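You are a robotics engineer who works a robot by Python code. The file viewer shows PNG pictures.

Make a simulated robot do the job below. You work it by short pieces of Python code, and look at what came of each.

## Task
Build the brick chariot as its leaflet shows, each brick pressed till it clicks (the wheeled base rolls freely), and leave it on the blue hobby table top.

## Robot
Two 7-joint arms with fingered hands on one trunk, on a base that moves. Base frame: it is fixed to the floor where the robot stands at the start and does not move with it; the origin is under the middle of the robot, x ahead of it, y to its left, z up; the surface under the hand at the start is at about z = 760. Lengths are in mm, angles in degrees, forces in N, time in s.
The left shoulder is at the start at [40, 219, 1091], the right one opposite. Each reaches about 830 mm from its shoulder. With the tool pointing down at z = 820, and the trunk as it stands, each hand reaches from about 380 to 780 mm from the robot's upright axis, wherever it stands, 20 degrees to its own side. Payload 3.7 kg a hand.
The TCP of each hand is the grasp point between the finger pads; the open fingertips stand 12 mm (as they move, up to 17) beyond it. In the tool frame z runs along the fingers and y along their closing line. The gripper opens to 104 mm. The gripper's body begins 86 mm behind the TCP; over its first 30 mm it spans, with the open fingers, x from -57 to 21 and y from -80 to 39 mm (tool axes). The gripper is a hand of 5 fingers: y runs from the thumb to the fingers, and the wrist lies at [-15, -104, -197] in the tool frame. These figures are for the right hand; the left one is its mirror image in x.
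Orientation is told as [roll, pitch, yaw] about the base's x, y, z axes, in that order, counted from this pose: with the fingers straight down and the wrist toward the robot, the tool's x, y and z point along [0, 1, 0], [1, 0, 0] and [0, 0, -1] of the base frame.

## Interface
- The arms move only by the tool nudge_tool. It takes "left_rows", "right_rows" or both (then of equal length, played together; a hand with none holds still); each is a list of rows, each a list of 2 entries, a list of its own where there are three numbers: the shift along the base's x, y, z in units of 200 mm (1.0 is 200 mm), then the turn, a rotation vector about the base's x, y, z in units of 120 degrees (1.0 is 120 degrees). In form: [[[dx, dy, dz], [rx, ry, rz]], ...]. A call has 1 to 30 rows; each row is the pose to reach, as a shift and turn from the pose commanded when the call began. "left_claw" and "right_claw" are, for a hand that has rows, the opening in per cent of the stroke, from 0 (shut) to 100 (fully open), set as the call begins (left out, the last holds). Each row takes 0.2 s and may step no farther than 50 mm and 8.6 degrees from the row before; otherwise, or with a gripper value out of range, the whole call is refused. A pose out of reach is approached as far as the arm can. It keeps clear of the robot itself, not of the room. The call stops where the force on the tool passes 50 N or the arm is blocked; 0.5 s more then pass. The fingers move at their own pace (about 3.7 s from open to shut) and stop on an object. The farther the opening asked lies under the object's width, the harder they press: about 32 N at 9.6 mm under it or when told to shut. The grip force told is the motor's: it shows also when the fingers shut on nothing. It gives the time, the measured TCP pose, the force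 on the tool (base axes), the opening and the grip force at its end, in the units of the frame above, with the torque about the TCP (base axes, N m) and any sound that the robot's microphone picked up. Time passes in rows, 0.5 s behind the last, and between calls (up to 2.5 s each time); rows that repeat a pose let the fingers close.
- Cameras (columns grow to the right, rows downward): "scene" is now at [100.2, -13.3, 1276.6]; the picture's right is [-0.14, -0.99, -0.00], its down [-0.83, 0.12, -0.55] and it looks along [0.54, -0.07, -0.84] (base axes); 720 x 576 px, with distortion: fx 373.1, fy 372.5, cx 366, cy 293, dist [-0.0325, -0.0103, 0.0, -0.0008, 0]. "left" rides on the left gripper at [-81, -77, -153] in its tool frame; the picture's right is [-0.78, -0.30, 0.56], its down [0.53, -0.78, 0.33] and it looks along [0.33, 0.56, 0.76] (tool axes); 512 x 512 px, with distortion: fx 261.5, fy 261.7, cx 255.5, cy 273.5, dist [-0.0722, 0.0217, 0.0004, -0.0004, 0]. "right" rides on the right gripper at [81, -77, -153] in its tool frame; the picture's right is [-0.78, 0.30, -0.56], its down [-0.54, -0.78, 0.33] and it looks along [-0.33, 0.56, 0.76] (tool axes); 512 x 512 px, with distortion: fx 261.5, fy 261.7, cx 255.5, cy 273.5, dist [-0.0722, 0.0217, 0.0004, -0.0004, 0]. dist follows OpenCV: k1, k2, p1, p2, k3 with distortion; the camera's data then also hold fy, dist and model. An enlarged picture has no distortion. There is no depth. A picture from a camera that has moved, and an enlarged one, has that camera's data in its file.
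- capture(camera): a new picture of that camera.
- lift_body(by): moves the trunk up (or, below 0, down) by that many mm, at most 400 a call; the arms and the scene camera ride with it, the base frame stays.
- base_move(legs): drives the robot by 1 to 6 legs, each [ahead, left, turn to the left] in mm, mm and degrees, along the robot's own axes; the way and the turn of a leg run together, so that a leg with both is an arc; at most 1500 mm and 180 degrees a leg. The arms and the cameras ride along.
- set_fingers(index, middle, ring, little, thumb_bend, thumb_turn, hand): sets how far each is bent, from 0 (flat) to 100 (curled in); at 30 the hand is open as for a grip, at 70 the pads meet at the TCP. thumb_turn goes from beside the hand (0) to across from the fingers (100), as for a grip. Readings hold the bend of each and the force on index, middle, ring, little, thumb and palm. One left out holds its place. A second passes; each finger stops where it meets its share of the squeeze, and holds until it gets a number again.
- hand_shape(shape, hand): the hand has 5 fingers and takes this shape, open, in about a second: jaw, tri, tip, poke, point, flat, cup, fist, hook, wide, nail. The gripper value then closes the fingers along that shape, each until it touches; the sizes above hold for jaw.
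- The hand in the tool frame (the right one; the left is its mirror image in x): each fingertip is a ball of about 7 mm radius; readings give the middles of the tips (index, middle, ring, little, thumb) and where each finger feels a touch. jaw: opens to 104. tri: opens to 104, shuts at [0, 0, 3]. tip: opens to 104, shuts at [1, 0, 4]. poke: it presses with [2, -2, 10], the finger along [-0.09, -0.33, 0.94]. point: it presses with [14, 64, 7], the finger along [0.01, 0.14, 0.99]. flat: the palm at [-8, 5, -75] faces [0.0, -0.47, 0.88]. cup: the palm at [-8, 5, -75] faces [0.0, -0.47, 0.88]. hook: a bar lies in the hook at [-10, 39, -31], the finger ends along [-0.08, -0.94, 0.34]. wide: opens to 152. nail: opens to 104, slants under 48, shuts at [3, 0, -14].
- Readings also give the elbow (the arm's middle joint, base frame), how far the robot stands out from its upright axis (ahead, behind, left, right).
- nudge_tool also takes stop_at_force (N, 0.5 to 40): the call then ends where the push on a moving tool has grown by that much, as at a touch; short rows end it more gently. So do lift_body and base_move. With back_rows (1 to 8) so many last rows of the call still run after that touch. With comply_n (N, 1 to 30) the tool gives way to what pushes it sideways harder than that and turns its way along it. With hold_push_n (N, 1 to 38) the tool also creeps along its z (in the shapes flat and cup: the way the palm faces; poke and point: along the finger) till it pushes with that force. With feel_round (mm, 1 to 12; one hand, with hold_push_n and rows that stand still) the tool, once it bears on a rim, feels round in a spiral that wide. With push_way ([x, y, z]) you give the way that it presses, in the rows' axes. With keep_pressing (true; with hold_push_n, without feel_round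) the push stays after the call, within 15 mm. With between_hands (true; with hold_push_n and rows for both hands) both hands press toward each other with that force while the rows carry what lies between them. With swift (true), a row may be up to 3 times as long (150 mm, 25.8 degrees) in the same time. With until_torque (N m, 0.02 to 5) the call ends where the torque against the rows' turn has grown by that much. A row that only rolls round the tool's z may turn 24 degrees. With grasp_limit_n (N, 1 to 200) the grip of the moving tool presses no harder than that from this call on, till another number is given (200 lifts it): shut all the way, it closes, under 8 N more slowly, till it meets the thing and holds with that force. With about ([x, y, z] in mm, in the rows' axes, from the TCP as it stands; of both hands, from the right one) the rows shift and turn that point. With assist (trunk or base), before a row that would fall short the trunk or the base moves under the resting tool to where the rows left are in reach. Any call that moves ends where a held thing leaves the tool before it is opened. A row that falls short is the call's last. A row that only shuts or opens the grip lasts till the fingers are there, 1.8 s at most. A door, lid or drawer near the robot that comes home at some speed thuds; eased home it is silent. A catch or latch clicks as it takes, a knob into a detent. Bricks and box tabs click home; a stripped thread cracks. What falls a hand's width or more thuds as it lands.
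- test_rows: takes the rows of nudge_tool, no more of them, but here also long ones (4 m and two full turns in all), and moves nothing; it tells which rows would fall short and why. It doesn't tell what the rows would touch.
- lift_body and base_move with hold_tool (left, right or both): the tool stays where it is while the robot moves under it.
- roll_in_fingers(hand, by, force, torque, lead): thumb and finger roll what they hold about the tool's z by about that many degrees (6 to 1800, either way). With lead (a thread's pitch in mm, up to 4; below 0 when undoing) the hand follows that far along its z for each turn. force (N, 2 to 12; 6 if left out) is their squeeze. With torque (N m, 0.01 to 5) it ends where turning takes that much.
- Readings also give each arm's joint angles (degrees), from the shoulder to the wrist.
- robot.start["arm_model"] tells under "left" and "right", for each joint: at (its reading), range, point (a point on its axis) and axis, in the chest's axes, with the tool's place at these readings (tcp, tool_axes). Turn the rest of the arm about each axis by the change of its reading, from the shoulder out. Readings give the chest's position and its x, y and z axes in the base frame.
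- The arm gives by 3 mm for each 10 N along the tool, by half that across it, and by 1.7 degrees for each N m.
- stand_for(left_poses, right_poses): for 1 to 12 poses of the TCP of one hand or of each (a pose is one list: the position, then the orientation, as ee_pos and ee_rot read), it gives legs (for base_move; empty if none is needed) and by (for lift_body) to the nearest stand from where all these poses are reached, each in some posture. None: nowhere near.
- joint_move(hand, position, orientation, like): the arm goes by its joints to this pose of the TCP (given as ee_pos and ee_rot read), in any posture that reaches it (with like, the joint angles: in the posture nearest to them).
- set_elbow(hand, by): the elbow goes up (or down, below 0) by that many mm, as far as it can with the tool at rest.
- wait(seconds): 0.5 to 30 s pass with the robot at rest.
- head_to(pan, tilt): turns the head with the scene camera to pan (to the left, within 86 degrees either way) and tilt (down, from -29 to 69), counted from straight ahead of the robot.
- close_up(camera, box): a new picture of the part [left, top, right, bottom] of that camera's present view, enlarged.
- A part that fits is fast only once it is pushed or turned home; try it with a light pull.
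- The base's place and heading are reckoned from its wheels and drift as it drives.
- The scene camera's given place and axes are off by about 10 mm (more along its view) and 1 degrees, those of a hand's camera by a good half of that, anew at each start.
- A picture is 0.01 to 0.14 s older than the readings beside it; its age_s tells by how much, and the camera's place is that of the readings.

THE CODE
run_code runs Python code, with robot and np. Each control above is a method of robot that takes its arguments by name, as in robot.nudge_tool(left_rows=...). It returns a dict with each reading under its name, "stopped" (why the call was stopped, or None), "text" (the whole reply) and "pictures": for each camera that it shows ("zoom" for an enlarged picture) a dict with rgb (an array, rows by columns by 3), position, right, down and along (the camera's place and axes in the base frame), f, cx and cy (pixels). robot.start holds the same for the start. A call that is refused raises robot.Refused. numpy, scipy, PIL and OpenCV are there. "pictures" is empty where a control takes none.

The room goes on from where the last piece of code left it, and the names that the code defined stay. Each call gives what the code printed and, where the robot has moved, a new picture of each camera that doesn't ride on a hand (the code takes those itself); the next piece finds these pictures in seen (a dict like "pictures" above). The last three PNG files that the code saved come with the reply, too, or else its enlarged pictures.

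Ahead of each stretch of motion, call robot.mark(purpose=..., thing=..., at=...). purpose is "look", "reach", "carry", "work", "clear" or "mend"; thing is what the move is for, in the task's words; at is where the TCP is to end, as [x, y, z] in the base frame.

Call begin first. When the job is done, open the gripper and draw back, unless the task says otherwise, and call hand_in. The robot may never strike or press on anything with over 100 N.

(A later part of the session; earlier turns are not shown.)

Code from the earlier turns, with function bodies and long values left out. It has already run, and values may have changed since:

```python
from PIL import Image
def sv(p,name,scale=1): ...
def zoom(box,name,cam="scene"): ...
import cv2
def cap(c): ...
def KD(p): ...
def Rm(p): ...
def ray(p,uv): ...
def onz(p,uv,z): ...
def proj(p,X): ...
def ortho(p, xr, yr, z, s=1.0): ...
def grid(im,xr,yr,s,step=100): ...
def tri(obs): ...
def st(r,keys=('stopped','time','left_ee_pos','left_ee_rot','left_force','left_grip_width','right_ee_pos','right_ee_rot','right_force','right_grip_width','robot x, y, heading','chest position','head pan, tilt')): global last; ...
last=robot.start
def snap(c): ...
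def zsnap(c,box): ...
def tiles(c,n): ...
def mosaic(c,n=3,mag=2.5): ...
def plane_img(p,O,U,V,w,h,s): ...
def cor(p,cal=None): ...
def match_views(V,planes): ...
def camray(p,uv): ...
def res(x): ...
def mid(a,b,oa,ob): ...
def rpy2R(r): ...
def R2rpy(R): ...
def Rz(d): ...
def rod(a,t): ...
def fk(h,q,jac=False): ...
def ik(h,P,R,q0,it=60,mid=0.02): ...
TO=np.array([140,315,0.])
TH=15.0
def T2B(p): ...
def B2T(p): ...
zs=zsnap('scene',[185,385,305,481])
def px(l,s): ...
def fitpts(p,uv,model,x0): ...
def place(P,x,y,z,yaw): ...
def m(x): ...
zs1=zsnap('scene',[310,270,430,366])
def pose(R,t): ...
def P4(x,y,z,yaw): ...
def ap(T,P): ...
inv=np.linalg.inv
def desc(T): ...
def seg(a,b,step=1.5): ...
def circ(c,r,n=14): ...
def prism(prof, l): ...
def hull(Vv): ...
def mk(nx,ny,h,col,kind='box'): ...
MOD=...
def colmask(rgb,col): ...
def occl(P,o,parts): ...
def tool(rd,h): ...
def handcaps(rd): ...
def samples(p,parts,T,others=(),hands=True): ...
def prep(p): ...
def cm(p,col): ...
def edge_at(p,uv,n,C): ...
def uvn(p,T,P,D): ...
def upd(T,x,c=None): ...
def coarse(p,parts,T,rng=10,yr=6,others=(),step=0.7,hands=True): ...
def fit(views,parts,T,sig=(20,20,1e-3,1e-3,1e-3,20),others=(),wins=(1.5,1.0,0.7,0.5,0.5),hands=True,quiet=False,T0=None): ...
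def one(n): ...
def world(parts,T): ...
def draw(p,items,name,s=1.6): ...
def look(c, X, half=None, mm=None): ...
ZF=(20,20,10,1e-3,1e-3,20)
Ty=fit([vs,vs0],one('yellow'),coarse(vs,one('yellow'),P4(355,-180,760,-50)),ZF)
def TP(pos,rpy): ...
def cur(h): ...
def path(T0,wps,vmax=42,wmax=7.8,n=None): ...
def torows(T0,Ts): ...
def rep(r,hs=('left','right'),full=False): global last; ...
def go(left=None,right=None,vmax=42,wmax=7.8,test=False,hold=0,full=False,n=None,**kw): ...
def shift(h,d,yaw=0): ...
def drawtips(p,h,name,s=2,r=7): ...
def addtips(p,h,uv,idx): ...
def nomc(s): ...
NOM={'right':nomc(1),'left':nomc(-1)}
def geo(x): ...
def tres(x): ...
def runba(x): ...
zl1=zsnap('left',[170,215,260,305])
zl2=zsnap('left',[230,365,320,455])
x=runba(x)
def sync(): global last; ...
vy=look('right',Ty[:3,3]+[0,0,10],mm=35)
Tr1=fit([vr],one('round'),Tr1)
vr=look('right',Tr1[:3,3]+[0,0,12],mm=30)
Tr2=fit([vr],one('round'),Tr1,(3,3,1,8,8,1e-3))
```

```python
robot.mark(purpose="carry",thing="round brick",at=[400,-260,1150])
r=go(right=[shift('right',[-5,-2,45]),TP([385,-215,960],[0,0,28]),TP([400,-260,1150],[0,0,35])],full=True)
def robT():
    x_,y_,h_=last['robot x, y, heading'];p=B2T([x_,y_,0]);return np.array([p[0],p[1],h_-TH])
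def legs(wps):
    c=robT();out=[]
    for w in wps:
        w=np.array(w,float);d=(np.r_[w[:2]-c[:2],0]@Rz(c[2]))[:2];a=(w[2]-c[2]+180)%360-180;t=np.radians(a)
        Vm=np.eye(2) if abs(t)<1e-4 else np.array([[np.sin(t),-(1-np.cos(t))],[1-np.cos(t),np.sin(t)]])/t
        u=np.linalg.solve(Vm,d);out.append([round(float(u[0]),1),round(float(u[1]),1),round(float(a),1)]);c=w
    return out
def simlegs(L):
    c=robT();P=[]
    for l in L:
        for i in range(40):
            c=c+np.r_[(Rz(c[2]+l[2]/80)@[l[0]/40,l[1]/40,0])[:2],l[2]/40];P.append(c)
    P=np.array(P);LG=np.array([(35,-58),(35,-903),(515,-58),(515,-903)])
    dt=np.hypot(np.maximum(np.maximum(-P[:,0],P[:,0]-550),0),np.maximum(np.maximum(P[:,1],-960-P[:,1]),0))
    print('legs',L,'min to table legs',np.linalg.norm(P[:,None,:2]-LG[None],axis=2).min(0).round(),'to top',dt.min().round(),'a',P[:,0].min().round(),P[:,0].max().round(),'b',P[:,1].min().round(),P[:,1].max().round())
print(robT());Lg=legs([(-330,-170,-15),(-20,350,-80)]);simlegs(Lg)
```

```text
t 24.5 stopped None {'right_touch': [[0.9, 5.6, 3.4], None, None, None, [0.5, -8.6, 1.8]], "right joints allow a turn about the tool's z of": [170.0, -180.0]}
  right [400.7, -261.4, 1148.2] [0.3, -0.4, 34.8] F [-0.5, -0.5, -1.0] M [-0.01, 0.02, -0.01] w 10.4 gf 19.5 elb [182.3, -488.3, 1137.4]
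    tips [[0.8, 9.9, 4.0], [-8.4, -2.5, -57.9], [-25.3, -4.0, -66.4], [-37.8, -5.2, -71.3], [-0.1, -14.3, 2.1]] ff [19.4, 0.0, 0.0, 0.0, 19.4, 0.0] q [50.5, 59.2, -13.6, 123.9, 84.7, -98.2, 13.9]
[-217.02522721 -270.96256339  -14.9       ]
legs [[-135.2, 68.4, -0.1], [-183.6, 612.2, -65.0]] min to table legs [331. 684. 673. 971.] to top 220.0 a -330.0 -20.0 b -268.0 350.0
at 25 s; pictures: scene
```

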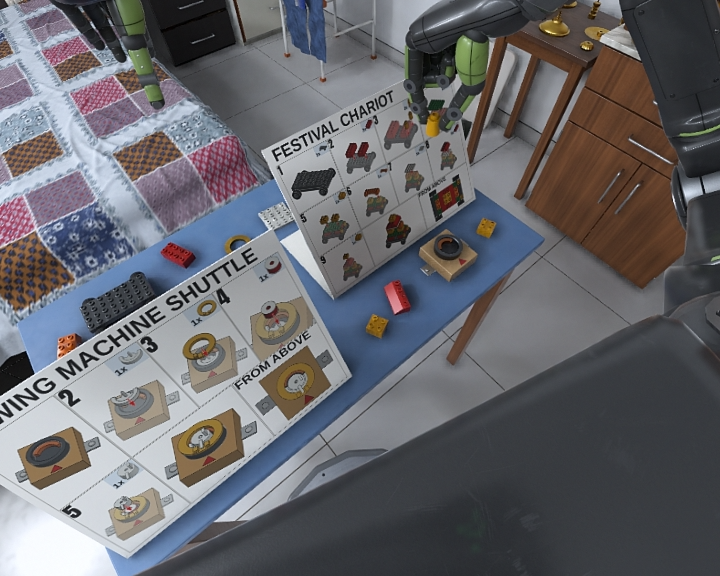

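```python
Lg=legs([(-340,-170,-15),(60,390,-90)]);simlegs(Lg)
def markdrive(thing,h,goal,purpose='carry'):
    c=robT();loc=(B2T(last[h+'_ee_pos'])-[c[0],c[1],0])@Rz(c[2]);robot.mark(purpose=purpose,thing=thing,at=T2B(Rz(goal[2])@loc+[goal[0],goal[1],0]).round().tolist())
markdrive('round brick','right',(460,290,-90))
r=rep(robot.base_move(legs=Lg));print(robT())
r=robot.head_to(pan=10,tilt=58);last=r;print(r['stands out'])
S5=cor(snap('scene'))
def orthoT(p,ar,br,z,s,step=100):
    xs=np.arange(ar[1],ar[0],-1/s); ys=np.arange(br[1],br[0],-1/s);Y,X=np.meshgrid(ys,xs)
    uv=proj(p,np.c_[X.ravel(),Y.ravel(),np.full(X.size,z)]@Rz(TH).T+TO).reshape(X.shape+(2,)).astype(np.float32)
    return grid(cv2.remap(p['rgb'],uv[...,0],uv[...,1],cv2.INTER_CUBIC),ar,br,s,step)
Image.fromarray(orthoT(S5,(-100,700),(-1050,100),760,0.9)).save('a.png');Image.fromarray(orthoT(S5,(-1200,1400),(-1600,800),0,0.35,200)).save('b.png')
```

```text
legs [[-144.9, 65.8, -0.1], [-215.9, 707.7, -75.0]] min to table legs [331. 684. 639. 971.] to top 220.0 a -340.0 60.0 b -268.0 390.0
t 30.1 stopped None {'right_touch': [[2.5, 6.9, 5.0], None, None, None, [6.1, -8.0, 2.4]], 'cut short': 'leg 2'}
  left [256.0, 134.0, 1170.9] [0.1, 0.0, -75.1] F [0.5, -0.6, 0.1] M [0.03, 0.01, 0.0] w 103.8 gf 0.1 elb [442.6, 428.4, 1266.1]
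  right [-53.4, 247.6, 1147.6] [0.3, -0.4, -40.4] F [-0.2, 0.6, 0.0] M [0.0, 0.0, -0.03] w 9.0 gf 18.3 elb [-333.0, 401.9, 1142.0]
[ 56.28591427 387.0195032  -89.6       ]
[666.0, 290.0, 340.0, 570.0]
at 32 s; pictures: scene, a.png, b.png
```

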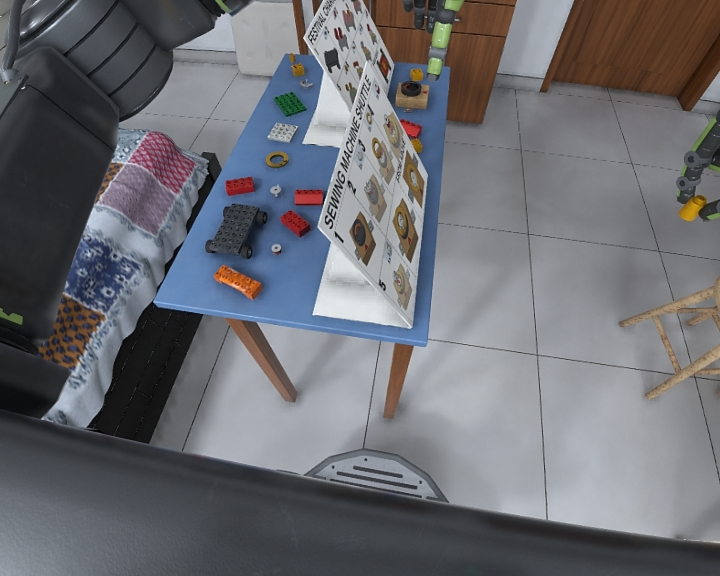

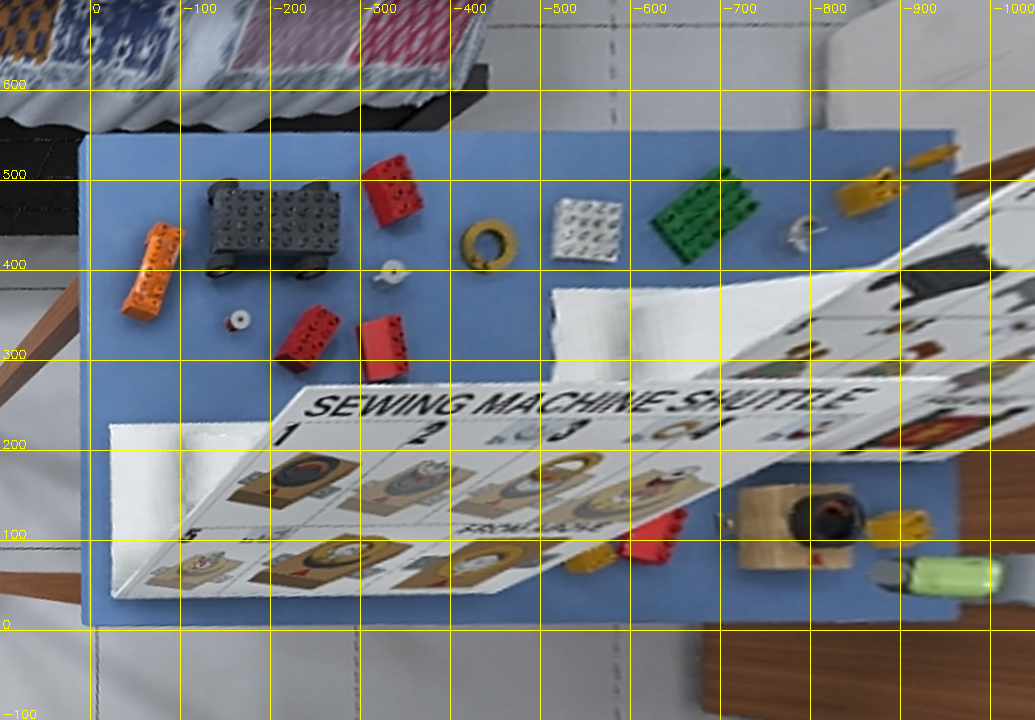

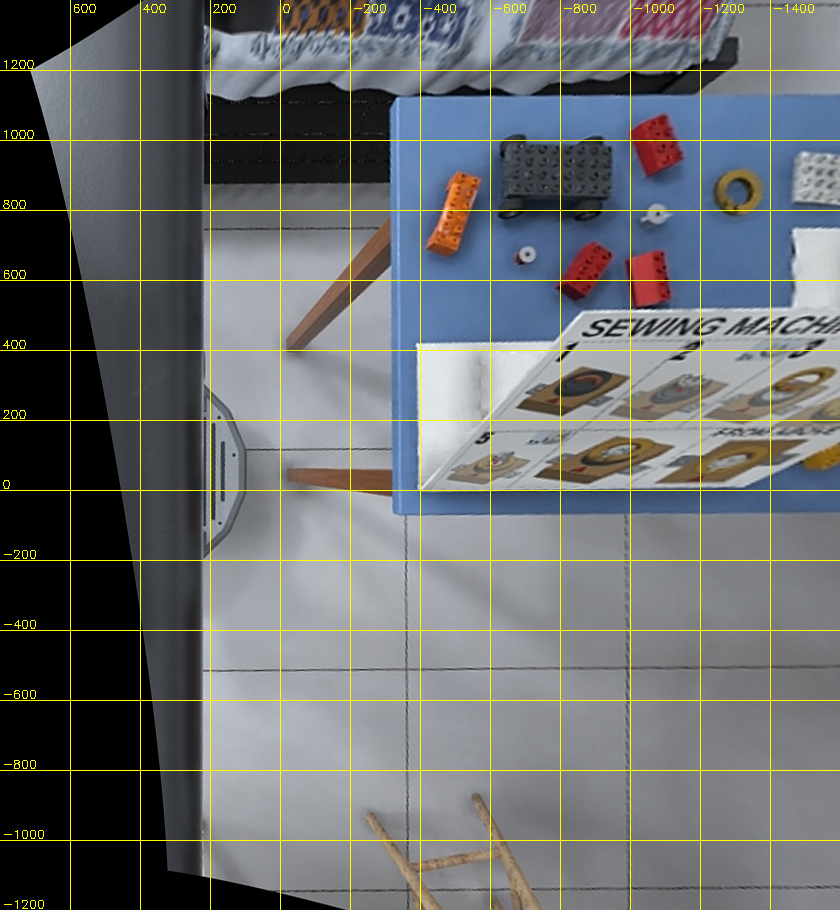

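```python
print(last['text']);sync()
vr=look('right',ap(cur('right'),[0,0,8]),mm=30);vs=look('scene',cur('right')[:3,3],mm=40);sv(vr,'a.png',1.6);sv(vs,'b.png',1.3)
```

```text
time: 31.5
left_ee_pos: [255.5, 133.9, 1170.8]
left_ee_rot: [0.1, 0.0, -75.1]
left_force: [0.4, -0.4, 0.5]
left_moment: [0.03, -0.01, 0.01]
left_grip_width: 103.8
left_gripper_force: 0.2
left_shape: jaw
left_bend: [30.0, 30.0, 30.0, 30.0, 30.0, 97.0]
left_finger forces: [0.0, 0.1, 0.0, 0.0, 0.0, 0.1]
left_fingertips: [[-6.0, 57.8, 2.5], [11.3, 58.9, 4.0], [27.5, 60.5, 0.0], [43.1, 57.0, -18.8], [0.2, -58.8, 1.6]]
left_joint angles: [95.3, 12.3, -71.1, 77.2, 57.4, -93.0, 58.7]
left_elbow: [442.6, 428.4, 1266.1]
right_ee_pos: [-53.8, 247.5, 1147.5]
right_ee_rot: [0.3, -0.4, -40.4]
right_force: [0.0, 0.2, 0.4]
right_moment: [0.03, -0.01, 0.02]
right_grip_width: 9.6
right_gripper_force: 18.5
right_shape: tip
right_bend: [66.0, 100.0, 100.0, 100.0, 64.0, 100.0]
right_finger forces: [17.5, 0.1, 0.0, 0.1, 17.5, 0.1]
right_fingertips: [[0.8, 11.7, 3.7], [-7.9, -1.4, -58.6], [-25.3, -4.0, -66.4], [-37.8, -5.2, -71.3], [-2.1, -13.3, 1.6]]
right_touch: [[0.2, 6.4, 4.7], -, -, -, [-1.5, -7.1, 2.4]]
right_joint angles: [50.5, 59.2, -13.6, 123.9, 84.7, -98.2, 13.9]
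right_elbow: [-331.4, 399.6, 1140.7]
trunk travel left (down, up): [-468.0, 3.0]
robot x, y, heading: [94.3, 703.4, -74.6]
stands out: [666.0, 290.0, 340.0, 570.0]
chest position: [94.0, 698.5, 1229.7]
chest axes: [[0.2567, -0.9665, -0.0028], [0.9665, 0.2567, 0.0015], [-0.0007, -0.0031, 1.0]]
head pan, tilt: [10.0, 57.9]
at 32 s; pictures: a.png, b.png
```

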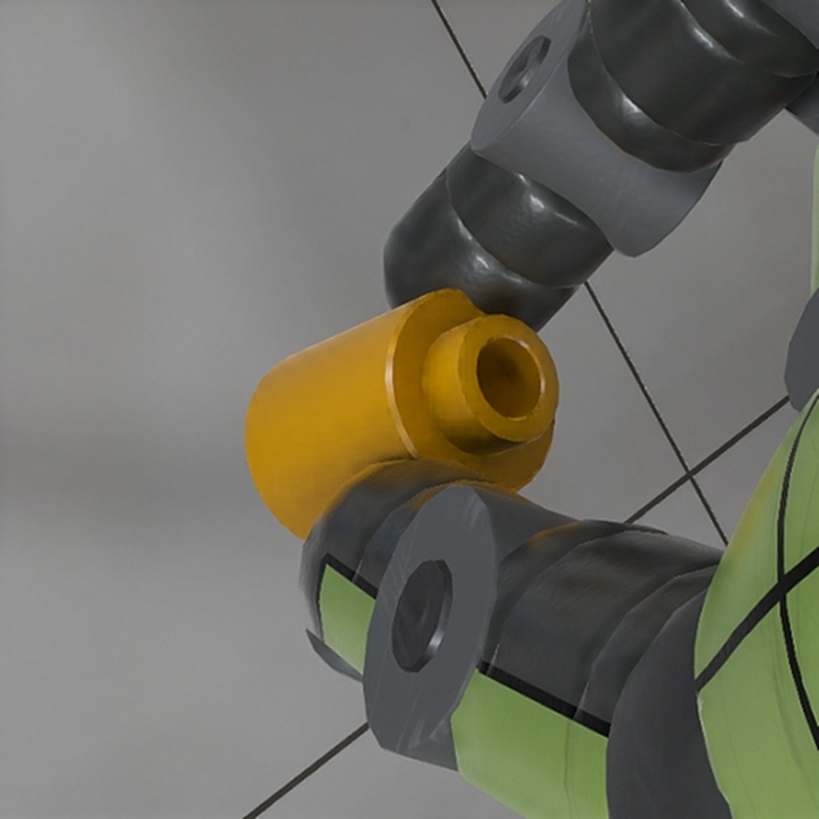

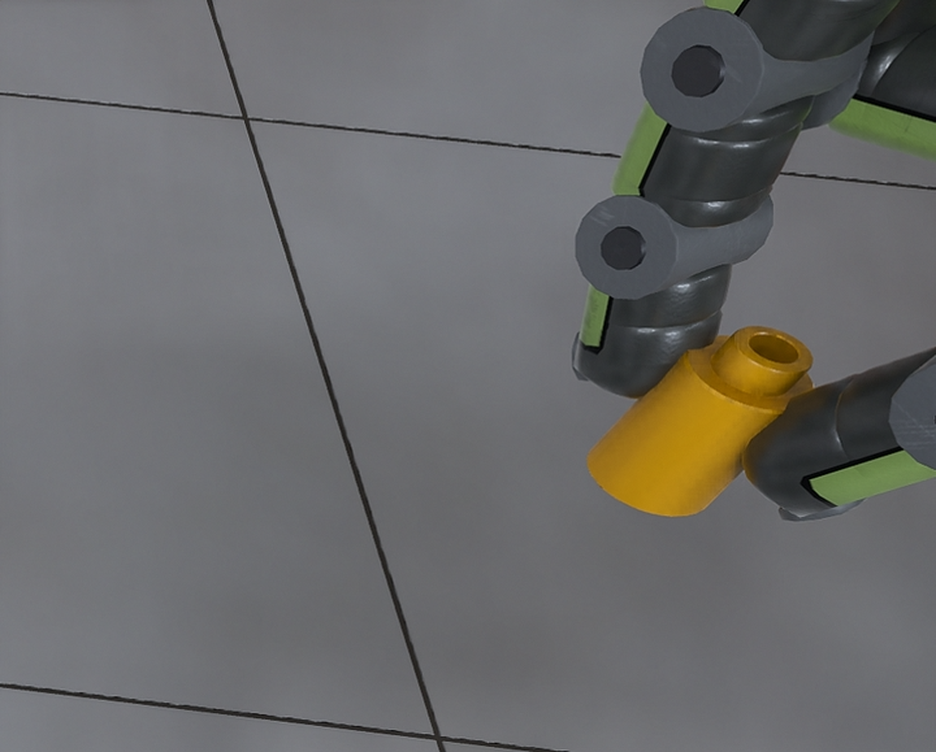

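```python
FLIP=pose(np.diag([1.,-1,-1]),[0,0,0])
def inhand(h,name,G,sig=(3,3,3,10,10,10),views=None,mm=35,fn=None,wins=(2.5,2,1.5,1,0.7,0.5)):
    T=cur(h)@G;c=ap(T,[0,0,MOD[name]['h']/2]);vs_=[look(cc,c,mm=mm) for cc in (views or [h])]
    if name=='round': sig=tuple(sig[:5])+(1e-3,)
    T=fit(vs_,one(name),T,sig,wins=wins);G=inv(cur(h))@T
    print('   in hand',G[:3,3].round(2),'up in tool',G[:3,2].round(3),'x in tool',G[:3,0].round(3))
    if fn:
        for v,n in zip(vs_,fn): draw(v,[(one(name),T)],n+'.png')
    return G
GR=pose(np.diag([1.,-1,-1]),[-0.5,-0.9,19.9])
GR=inhand('right','round',GR,fn='a')
def TT(p,yaw,roll=0,pitch=0): return TP(T2B(p),[roll,pitch,yaw+TH])
print(B2T(last['right_ee_pos']),B2T(last['left_ee_pos']))
go(right=TT([-100,-20,1130],-40),left=TT([170,-130,1150],-85),test=True)
```

```text
round [-56.42, 248.0, 1126.99, 3.41, -1.33, 49.45] inl 57/77 med 0.39 sd [0.1, 0.54, 0.89, 0.5, 0.28, 0.0]
   in hand [-1.11 -0.53 21.09] up in tool [-0.017  0.068 -0.998] x in tool [ 1.     0.001 -0.017]
[-206.05444842  -13.61303742 1148.09      ] [  64.02466366 -203.9916492  1170.69      ]
5 every row is in reach
left fingertips at the last pose, as now bent (base frame): [[354.0, 178.0, 1148.0], [371.0, 183.0, 1147.0], [387.0, 188.0, 1151.0], [400.0, 196.0, 1170.0], [320.0, 290.0, 1150.0]]
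right fingertips at the last pose, as now bent (base frame): [[60.0, 265.0, 1126.0], [45.0, 263.0, 1189.0], [36.0, 248.0, 1196.0], [30.0, 238.0, 1201.0], [37.0, 273.0, 1128.0]]
at 32 s; pictures: scene, a.png
```

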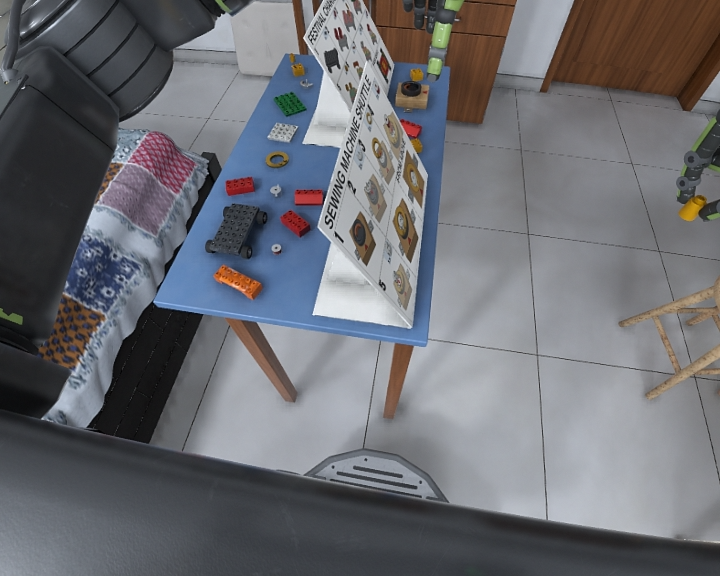

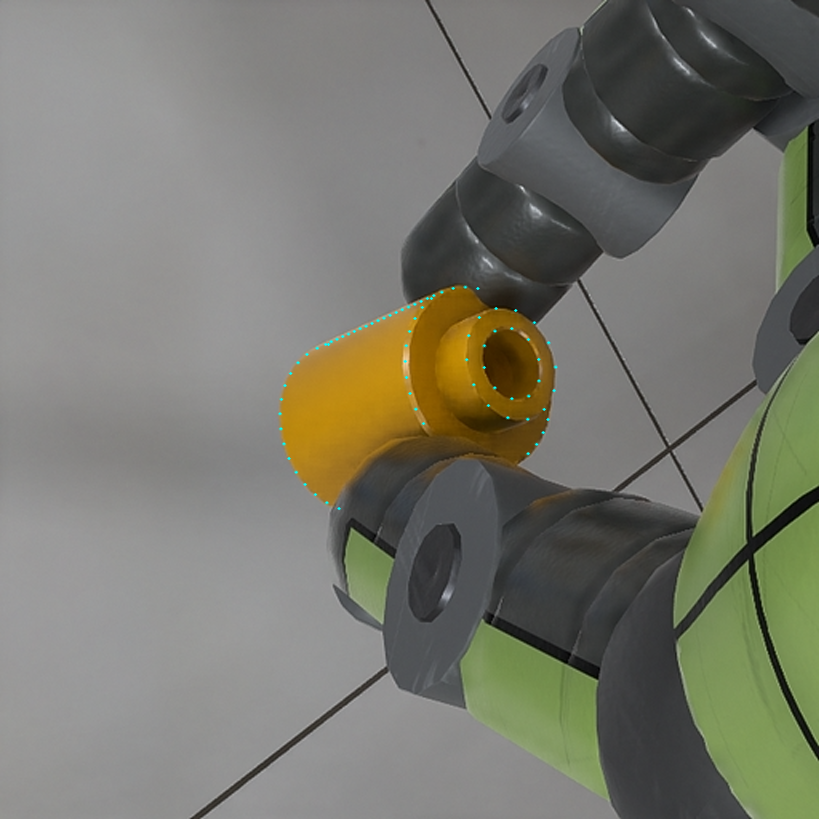

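```python
markdrive('round brick','right',(490,300,-90))
r=rep(robot.nudge_tool(right_rows=[[[0,0,0],[0,0,0]]],grasp_limit_n=10),['right'],True)
Lg=legs([(490,300,-90)]);simlegs(Lg)
r=rep(robot.base_move(legs=Lg),full=True);print(robT())
sync();GR=inhand('right','round',GR)
S6=cor(snap('scene'));Image.fromarray(orthoT(S6,(150,600),(-620,30),760,1.7,50)).save('a.png')
sv(snap('left'),'b.png',1.5);sv(snap('right'),'c.png',1.5)
```

```text
t 32.2 stopped None {'left_mean force': [-0.12, -0.08, -0.18], 'right_mean force': [-0.08, 0.15, -0.22], 'right_touch': [[0.8, 6.7, 3.5], None, None, None, [0.8, -9.3, 2.7]], "right joints allow a turn about the tool's z of": [170.0, -180.0]}
  right [-53.8, 247.5, 1147.6] [0.3, -0.4, -40.4] F [-0.4, 0.6, 0.3] M [-0.03, 0.04, 0.0] w 10.5 gf 11.0 elb [-331.3, 400.0, 1138.4]
    tips [[1.8, 10.9, 3.8], [-7.9, -1.4, -58.6], [-25.3, -4.0, -66.4], [-37.8, -5.2, -71.3], [-0.7, -14.1, 1.9]] ff [11.3, 0.0, 0.0, 0.0, 11.1, 0.1] q [50.5, 59.2, -13.6, 124.0, 84.7, -98.2, 13.9]
legs [[88.5, 433.3, -0.4]] min to table legs [ 441. 1269.  359. 1203.] to top 300.0 a 67.0 490.0 b 300.0 385.0
t 35.5 stopped None {'right_touch': [[1.0, 6.9, 3.6], None, None, None, [0.1, -9.5, 3.0]]}
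  left [695.4, 161.8, 1171.1] [0.0, 0.1, -75.9] F [-0.1, 0.3, 0.3] M [0.0, 0.03, 0.06] w 103.8 gf 0.0 elb [888.4, 456.8, 1267.1]
    tips [[-6.0, 57.8, 2.5], [11.3, 58.9, 4.0], [27.5, 60.5, 0.0], [43.1, 57.0, -18.8], [0.2, -58.8, 1.6]] ff [0.0, 0.1, 0.0, 0.0, 0.1, 0.0] q [95.3, 12.4, -71.1, 77.2, 57.4, -93.0, 58.7]
  right [386.8, 280.8, 1147.9] [0.3, -0.2, -41.3] F [-0.5, 0.0, -0.9] M [0.03, 0.01, 0.02] w 11.3 gf 10.3 elb [112.4, 439.4, 1140.2]
    tips [[0.5, 10.0, 3.8], [-7.9, -1.4, -58.6], [-25.3, -4.0, -66.4], [-37.8, -5.2, -71.3], [0.5, -13.4, 2.4]] ff [9.0, 0.1, 0.0, 0.0, 9.0, 0.1] q [50.6, 59.2, -13.6, 124.0, 84.6, -98.2, 14.0]
[496.22972398 298.74581343 -91.2       ]
round [387.74, 280.51, 1127.12, 1.91, -2.98, 48.58] inl 57/73 med 0.37 sd [0.1, 0.59, 0.95, 0.52, 0.27, 0.0]
   in hand [ 0.12 -0.17 22.15] up in tool [-0.047  0.041 -0.998] x in tool [ 0.999  0.    -0.047]
at 35 s; pictures: scene, a.png, b.png, c.png
```

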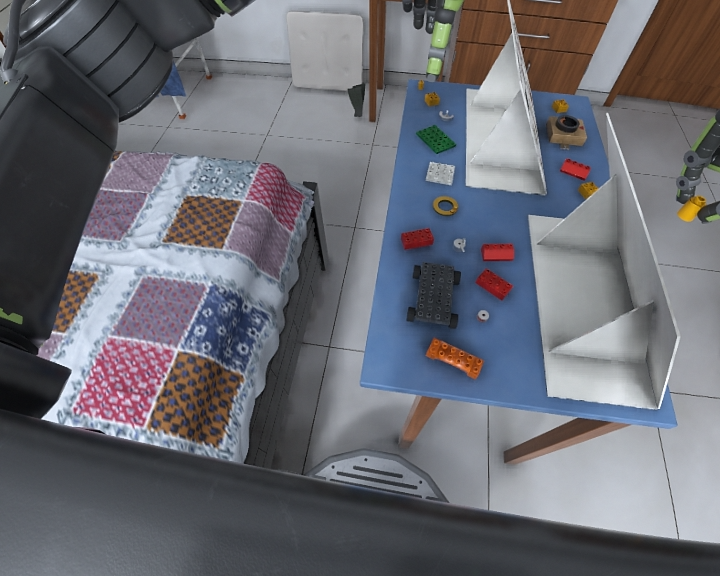

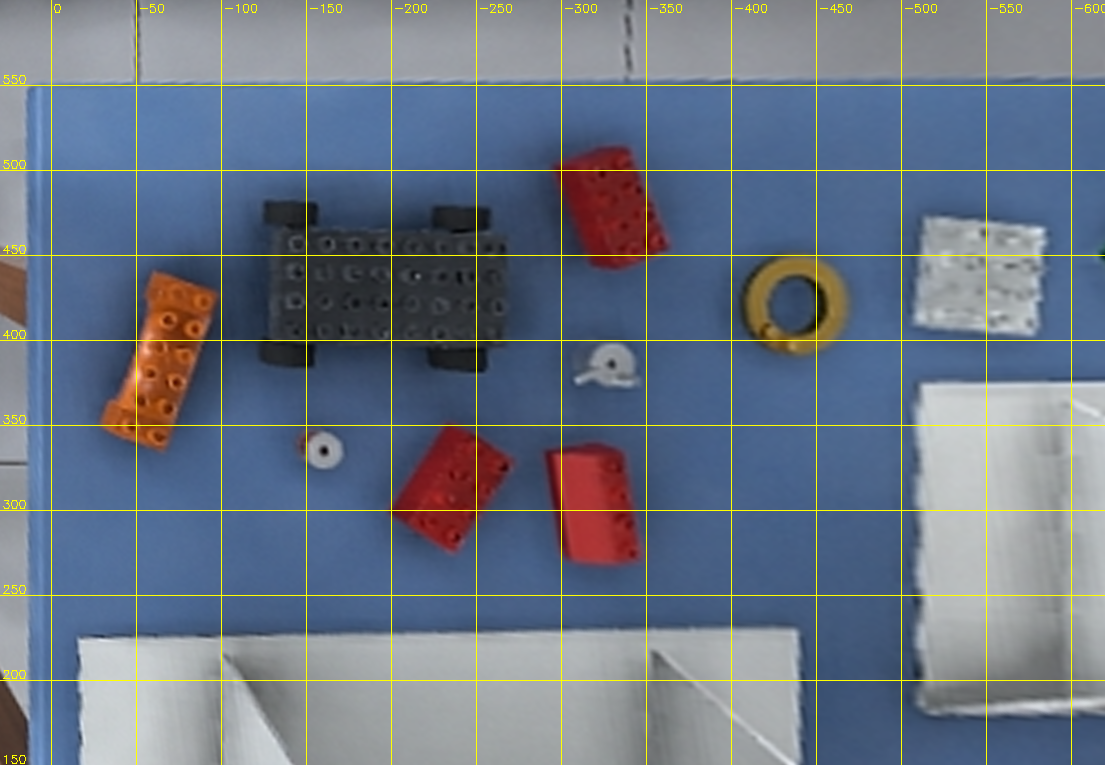

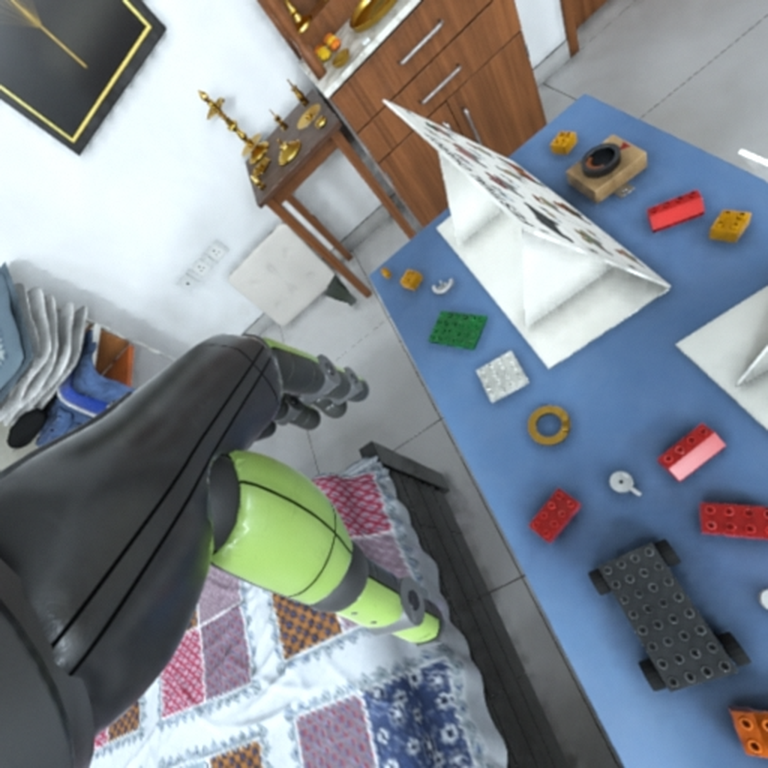

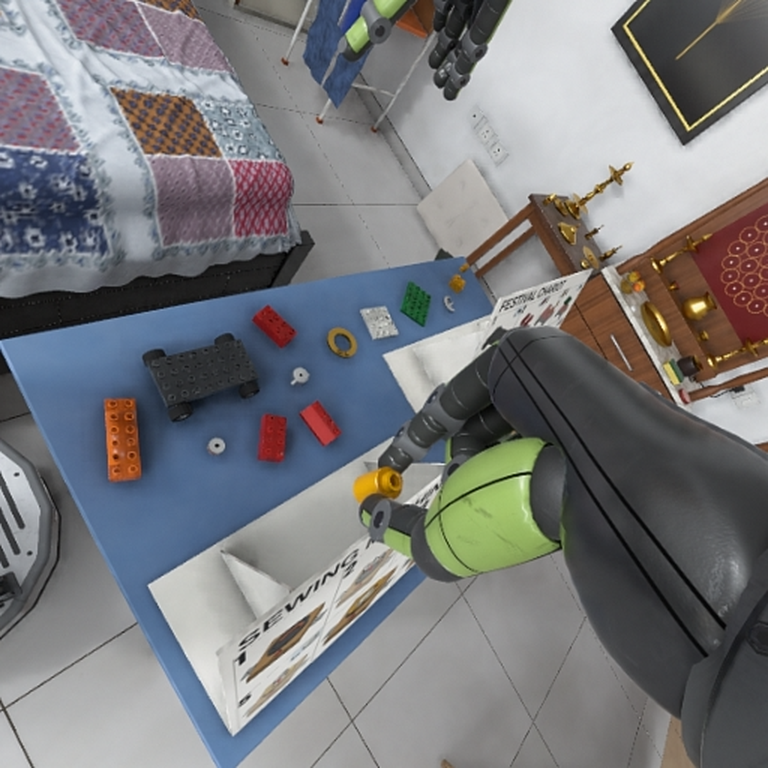

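```python
Told=tool(vr['rd'],'right');T_=fit([vr,vs],one('round'),Told@GR,(3,3,3,10,10,1e-3),wins=(2,1.5,1,.7,.5));print('before',ap(inv(Told),T_[:3,3]))
GR=inhand('right','round',GR,views=['right','scene'])
def PT(a,b,z,yaw): return P4(*T2B([a,b,z]),yaw+TH)
def dT(T): return desc(inv(P4(*TO,TH))@T)
def locate(name,T,cams=('scene','left','right'),rng=10,yr=6,mm=None,sig=None,parts=None,others=(),each=True,fn=''):
    parts=parts or one(name);mm=mm or max(MOD[n]['l'] for n,_ in parts)*1.25+12;sig=sig or (20,20,1e-3,1e-3,1e-3,20 if name!='round' else 1e-3)
    zc=max(L[2,3]+MOD[n]['h'] for n,L in parts)*0.6
    vs_=[look(c,ap(T,[0,0,zc]),mm=mm) for c in cams]
    if rng: T=coarse(vs_[0],parts,T,rng,0 if name=='round' else yr,others)
    if each and len(vs_)>1:
        for v in vs_:
            try: print('   ',v['cam'],dT(fit([v],parts,T,sig,others,quiet=True,wins=(2.5,1.5,1,.7,.5))))
            except Exception as ex: print('   ',v['cam'],'failed')
    T=fit(vs_,parts,T,sig,others,wins=(2,1.5,1,.7,.5));print('   in T',dT(T))
    for v,n in zip(vs_,fn): draw(v,[(parts,T)],n+'.png')
    global LV;LV=vs_
    return T
OB={}
OB['red1']=locate('red',PT(316,-229,760,-34))
OB['red2']=locate('red',PT(478,-322,760,13))
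OB['slope2']=locate('slope',PT(306,-312,760,5))
OB['arch']=locate('arch',PT(390,-60,760,-18),cams=('scene','right'))
OB['base']=locate('base',PT(433,-184,780,-91.5),sig=ZF,fn='abc')
```

```text
round [-56.42, 248.18, 1127.28, 3.35, -1.22, 49.45] inl 83/160 med 0.39 sd [0.05, 0.1, 0.14, 0.31, 0.21, 0.0]
before [-0.97014853 -0.65543958 20.80398607]
round [387.29, 284.22, 1130.64, 4.05, -4.38, 48.45] inl 109/164 med 0.46 sd [0.08, 0.18, 0.11, 0.48, 0.27, 0.0]
   in hand [ 2.62 -2.94 18.63] up in tool [-0.071  0.078 -0.994] x in tool [ 0.997  0.003 -0.071]
    scene [315.87, -227.08, 760.0, -0.0, -0.0, -33.49]
    left [316.86, -227.55, 760.0, 0.0, 0.0, -33.48]
    right [316.1, -228.48, 760.0, -0.0, -0.0, -33.5]
red [504.2, 177.17, 760.0, -0.0, 0.0, -18.24] inl 543/1144 med 1.02 sd [0.08, 0.07, 0.0, 0.0, 0.0, 0.2]
   in T [316.11, -227.39, 760.0, -0.0, 0.0, -33.24]
    scene [478.07, -319.26, 760.0, -0.0, 0.0, 22.11]
    left [479.11, -319.69, 760.0, 0.0, 0.0, 22.26]
    right [478.26, -320.86, 760.0, -0.0, -0.0, 22.22]
red [684.85, 129.78, 760.0, 0.0, 0.0, 37.28] inl 640/1186 med 1.03 sd [0.08, 0.08, 0.0, 0.0, 0.0, 0.21]
   in T [478.34, -319.92, 760.0, 0.0, 0.0, 22.28]
    scene [305.82, -309.36, 760.0, 0.0, 0.0, 9.96]
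    left [306.96, -309.7, 760.0, 0.0, -0.0, 9.94]
    right [306.16, -310.65, 760.0, -0.0, 0.0, 9.87]
slope [516.18, 94.81, 760.0, 0.0, -0.0, 24.94] inl 451/1004 med 1.19 sd [0.1, 0.09, 0.0, 0.0, 0.0, 0.23]
   in T [306.37, -310.05, 760.0, 0.0, -0.0, 9.94]
    scene [389.52, -58.29, 760.0, -0.0, -0.0, -19.11]
    right [389.98, -59.36, 760.0, 0.0, -0.0, -19.09]
arch [531.99, 358.67, 760.0, 0.0, 0.0, -4.09] inl 568/1029 med 0.65 sd [0.05, 0.04, 0.0, 0.0, 0.0, 0.07]
   in T [389.93, -59.27, 760.0, 0.0, 0.0, -19.09]
    scene [433.56, -179.57, 782.33, -0.0, 0.0, -91.48]
    left [434.45, -180.25, 782.48, -0.0, -0.0, -91.43]
    right [433.79, -181.13, 782.13, 0.0, -0.0, -91.51]
base [605.94, 253.32, 781.58, 0.0, 0.0, -76.56] inl 1792/3068 med 0.85 sd [0.04, 0.04, 0.1, 0.0, 0.0, 0.05]
   in T [434.1, -180.17, 781.58, 0.0, 0.0, -91.56]
at 35 s; pictures: a.png, b.png, c.png
```

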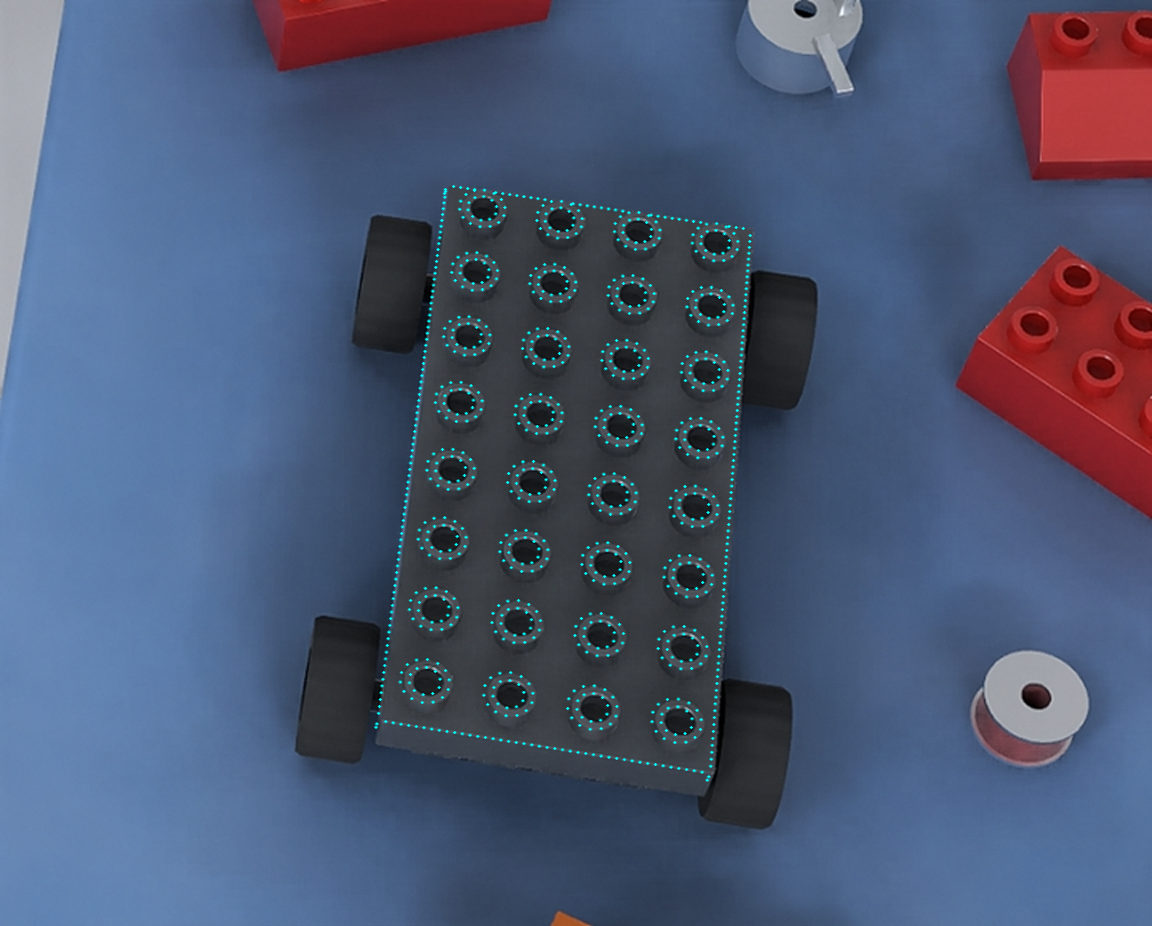

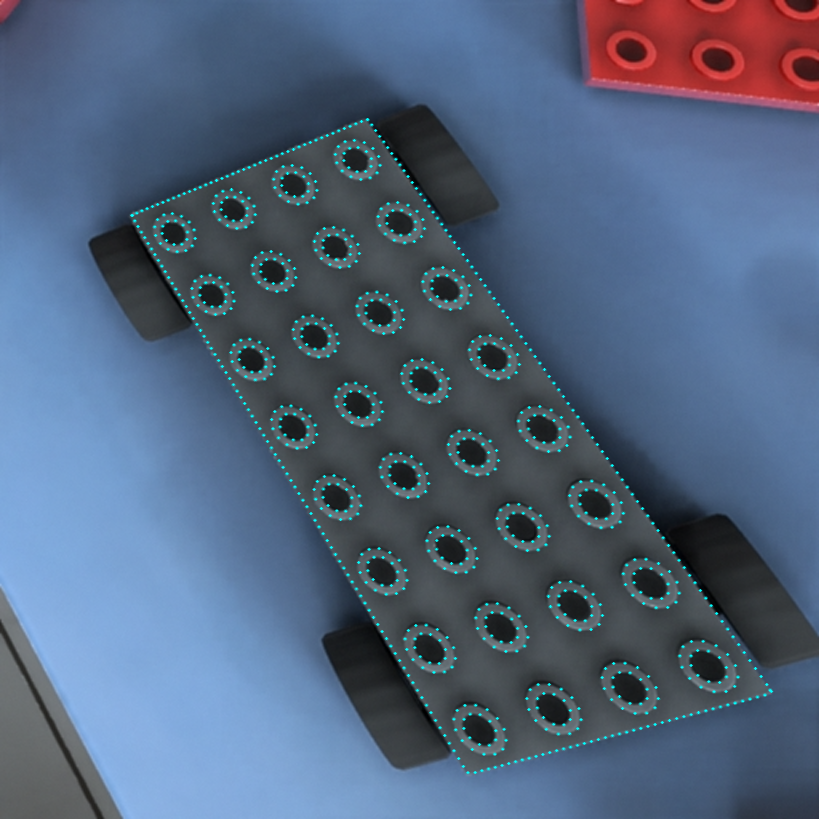

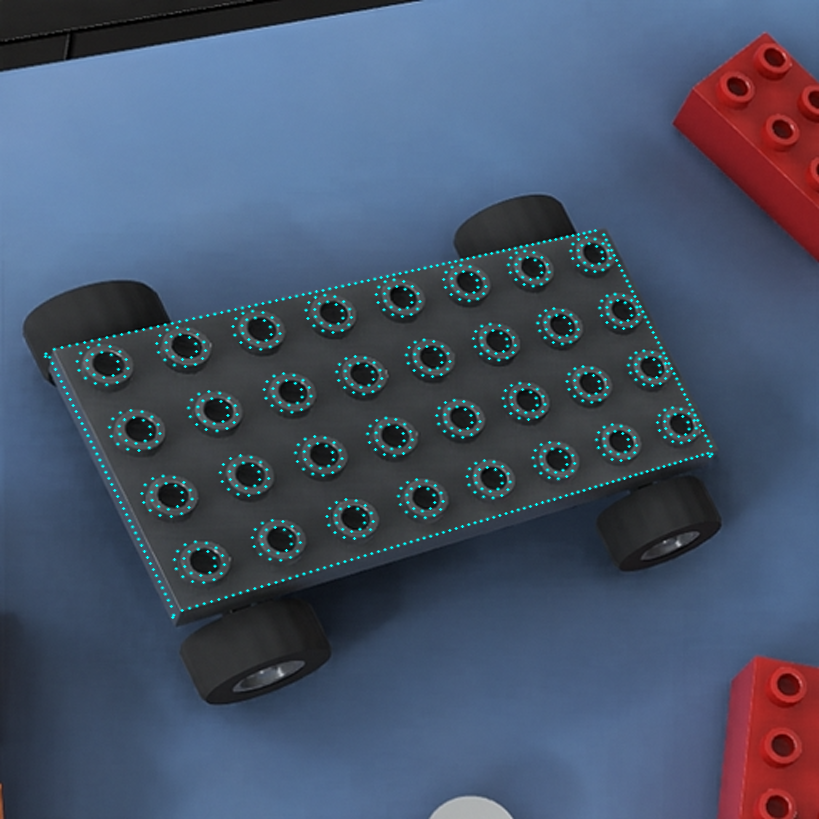

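```python
def leafpts():
    P=[]
    for a0,b0 in((35,-17),(180,-509)):
        for s in np.linspace(0,1,21):
            for b in np.linspace(b0,b0-422,29): P.append((a0+150*s,b,764+260*s))
        for b in(b0-84,b0-338):
            for s in np.linspace(0,1,12): P.append((a0+180-70*s,b,764+190*s))
    return np.array(P)
LEAF=leafpts()
def chestT(rd=None):
    rd=rd or last;return pose(np.array(rd['chest axes']).T,rd['chest position'])
def armsph(h,q,C):
    P,R,pts=fk(h,q);s=1 if h=='right' else -1;T=C@pose(R,P);w=ap(C,pts);S=[]
    for t in np.linspace(0,1,8): S.append((*(w[1]+t*(w[3]-w[1])),55))
    for t in np.linspace(0,1,8): S.append((*(w[3]+t*(w[5]-w[3])),48))
    for c in[(-15*s,-70,-152,42),(-17*s,-30,-115,42),(-17*s,10,-75,44),(-17*s,25,-35,42),(85*s,-82,-160,28),(0,0,0,20)]: S.append((*ap(T,c[:3]),c[3]))
    return np.array(S)
def clear(h,q,C):
    S=armsph(h,q,C);return (np.linalg.norm(B2T(S[:,:3])[:,None]-LEAF[None],axis=2).min(1)-S[:,3]).min()
def armgap(ql,qr,C):
    A_=armsph('left',ql,C);B_=armsph('right',qr,C);return (np.linalg.norm(A_[:,None,:3]-B_[None,:,:3],axis=2)-A_[:,None,3]-B_[None,:,3]).min()
def simarm(h,wps,C=None,q=None,T0=None):
    C=chestT() if C is None else C;q=last[h+'_joint angles'] if q is None else q;mc=1e9;me=0
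    for T in path(cur(h) if T0 is None else T0,wps if isinstance(wps,list) else [wps]):
        L=inv(C)@T;q,err,pts=ik(h,L[:3,3],L[:3,:3],q);mc=min(mc,clear(h,q,C));me=max(me,err)
    print(h,'err %.0f clear %.0f'%(me,mc),'elbowT',B2T(ap(C,pts[3])).round(),'q',np.round(q));return q
def circle(h,T,C,q):
    L=inv(C)@T;q,err,pts=ik(h,L[:3,3],L[:3,:3],q,200);out=[]
    for sg in(1,-1):
        qq=q.copy();pn=None
        for i in range(12):
            n=np.linalg.svd(fk(h,qq,True)[3])[2][-1];n=n*sg if pn is None else n*np.sign(n@pn);pn=n
            q2,e2,pts=ik(h,L[:3,3],L[:3,:3],qq+n*22)
            if e2>2 or np.linalg.norm(q2-qq)<6: break
            qq=q2;out.append((sg*(i+1),B2T(ap(C,pts[3])).round().tolist(),round(clear(h,qq,C))))
    return sorted(out)
for dz in(-40,-80,-120):
    C=chestT();C[2,3]+=dz;print(dz)
    q=simarm('left',[TT([478,-300,900],-67.8),TT([478.5,-320,776],-67.8)],C);q=simarm('left',TT([316,-227,776],-123.5),C,q,TT([434,-212,850],-91.5))
    q=simarm('right',[TT([400,-120,1050],-10),TT([459,-124,812],-1.5)],C);print(circle('right',TT([459,-124,812],-1.5),C,q))
```

```text
-40
left err 0 clear 156 elbowT [ 664.  -33. 1060.] q [ 66.  -5. -90.  44.  32. -68.  88.]
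left err 0 clear 103 elbowT [ 639.  -28. 1060.] q [ 66.  -9. -97.  54.  43. -46.  50.]
right err 0 clear -26 elbowT [157.  76. 962.] q [ 37.  24. -48.  95.  68. -75. -44.]
[(-5, [387.0, 140.0, 917.0], 122), (-4, [346.0, 138.0, 905.0], 122), (-3, [294.0, 130.0, 901.0], 108), (-2, [241.0, 116.0, 910.0], 81), (-1, [194.0, 97.0, 931.0], 48), (1, [131.0, 54.0, 999.0], -23), (2, [116.0, 32.0, 1039.0], -41), (3, [112.0, 13.0, 1080.0], -12), (4, [117.0, -5.0, 1121.0], 11), (5, [130.0, -19.0, 1158.0], 34), (6, [147.0, -29.0, 1187.0], 53), (7, [163.0, -36.0, 1208.0], 64), (8, [177.0, -39.0, 1222.0], 73), (9, [182.0, -41.0, 1226.0], 75)]
-80
left err 0 clear 156 elbowT [ 680.  -43. 1038.] q [ 69.  -2. -89.  52.  35. -74.  88.]
left err 0 clear 103 elbowT [ 650.  -38. 1038.] q [ 69.  -7. -95.  60.  45. -51.  50.]
right err 0 clear -39 elbowT [153.  64. 934.] q [ 40.  25. -47.  99.  70. -79. -39.]
[(-4, [341.0, 122.0, 871.0], 122), (-3, [294.0, 114.0, 869.0], 113), (-2, [241.0, 101.0, 878.0], 88), (-1, [192.0, 83.0, 901.0], 52), (1, [126.0, 45.0, 974.0], -21), (2, [110.0, 26.0, 1016.0], -43), (3, [105.0, 10.0, 1059.0], -25), (4, [109.0, -4.0, 1102.0], 0), (5, [121.0, -16.0, 1142.0], 23), (6, [138.0, -24.0, 1174.0], 44), (7, [156.0, -29.0, 1197.0], 59), (8, [171.0, -32.0, 1214.0], 69), (9, [178.0, -33.0, 1220.0], 72)]
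-120
left err 0 clear 156 elbowT [ 690.  -51. 1017.] q [ 73.   0. -88.  57.  37. -78.  87.]
left err 0 clear 103 elbowT [ 658.  -46. 1016.] q [ 73.  -6. -92.  65.  47. -56.  50.]
right err 0 clear -40 elbowT [138.  44. 925.] q [ 47.  28. -51. 102.  75. -78. -34.]
[(-4, [299.0, 96.0, 839.0], 118), (-3, [273.0, 91.0, 842.0], 111), (-2, [220.0, 76.0, 858.0], 81), (-1, [174.0, 60.0, 887.0], 40), (1, [115.0, 28.0, 967.0], -27), (2, [102.0, 14.0, 1012.0], -43), (3, [100.0, 3.0, 1057.0], -25), (4, [107.0, -7.0, 1100.0], -2), (5, [121.0, -15.0, 1139.0], 22), (6, [139.0, -19.0, 1171.0], 43), (7, [157.0, -22.0, 1194.0], 58), (8, [173.0, -23.0, 1211.0], 68)]
at 35 s; pictures: none, as the robot has not moved
```

```python
robot.mark(purpose="reach",thing="red 2x4 brick",at=T2B([478.8,-319.7,777]).round(1).tolist())
r=robot.hand_shape(shape="tri",hand="left");print(r['left_fingertips'])
r=rep(robot.lift_body(by=-80,hold_tool='right'));sync()
wp=[TT([478,-305,900],-69),TT([478.8,-319.7,812],-67.8)];simarm('left',wp)
r=go(left=wp,left_claw=48,full=True);sync()
OB['red2']=locate('red',OB['red2'],cams=('left',),rng=4,yr=1.5,fn='a');print(B2T(last['left_ee_pos']),last['left_ee_rot'],last['chest position'])
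```

```text
[[-7.9, 57.9, 3.0], [9.7, 59.4, 3.8], [25.1, -8.0, -49.9], [37.1, -8.8, -54.4], [0.2, -58.8, 1.6]]
t 38.3 stopped None {'right_touch': [[1.9, 7.1, 3.9], None, None, None, [0.0, -8.9, 3.4]]}
  left [695.9, 162.0, 1090.7] [0.1, 0.1, -76.0] F [0.3, 0.3, -0.4] M [-0.01, 0.0, -0.02] w 101.9 gf 0.1 elb [886.3, 454.6, 1188.8]
  right [385.6, 279.8, 1148.1] [0.4, -0.4, -41.3] F [-0.1, -0.4, 0.3] M [0.02, 0.01, -0.02] w 11.4 gf 9.7 elb [139.4, 398.6, 1105.5]
left err 0 clear 157 elbowT [ 689.  -48. 1053.] q [ 72.  -0. -87.  56.  36. -78.  87.]
t 41.2 stopped None {'right_touch': [[0.9, 6.5, 3.6], None, None, None, [-0.1, -8.9, 4.0]], "left joints allow a turn about the tool's z of": [100.0, -30.0]}
  left [685.5, 132.9, 814.2] [0.2, 0.1, -52.8] F [0.6, 0.1, -0.2] M [-0.01, -0.03, 0.01] w 48.9 gf 0.0 elb [823.4, 448.8, 1049.7]
    tips [[-9.0, 31.8, 4.4], [7.7, 31.7, 3.5], [24.9, -7.1, -55.8], [36.5, -9.4, -62.0], [0.1, -32.9, 3.4]] ff [0.0, 0.0, 0.1, 0.1, 0.0, 0.1] q [71.4, 0.9, -85.7, 58.4, 34.9, -79.6, 86.7]
red [684.64, 130.42, 760.0, -0.0, 0.0, 37.2] inl 304/374 med 0.37 sd [0.03, 0.03, 0.0, 0.0, 0.0, 0.08]
   in T [478.31, -319.26, 760.0, -0.0, 0.0, 22.2]
[ 480.30878789 -316.31110125  814.01      ] [0.15, 0.08, -52.73] [541.5, 728.3, 1151.4]
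at 41 s; pictures: scene, a.png
```

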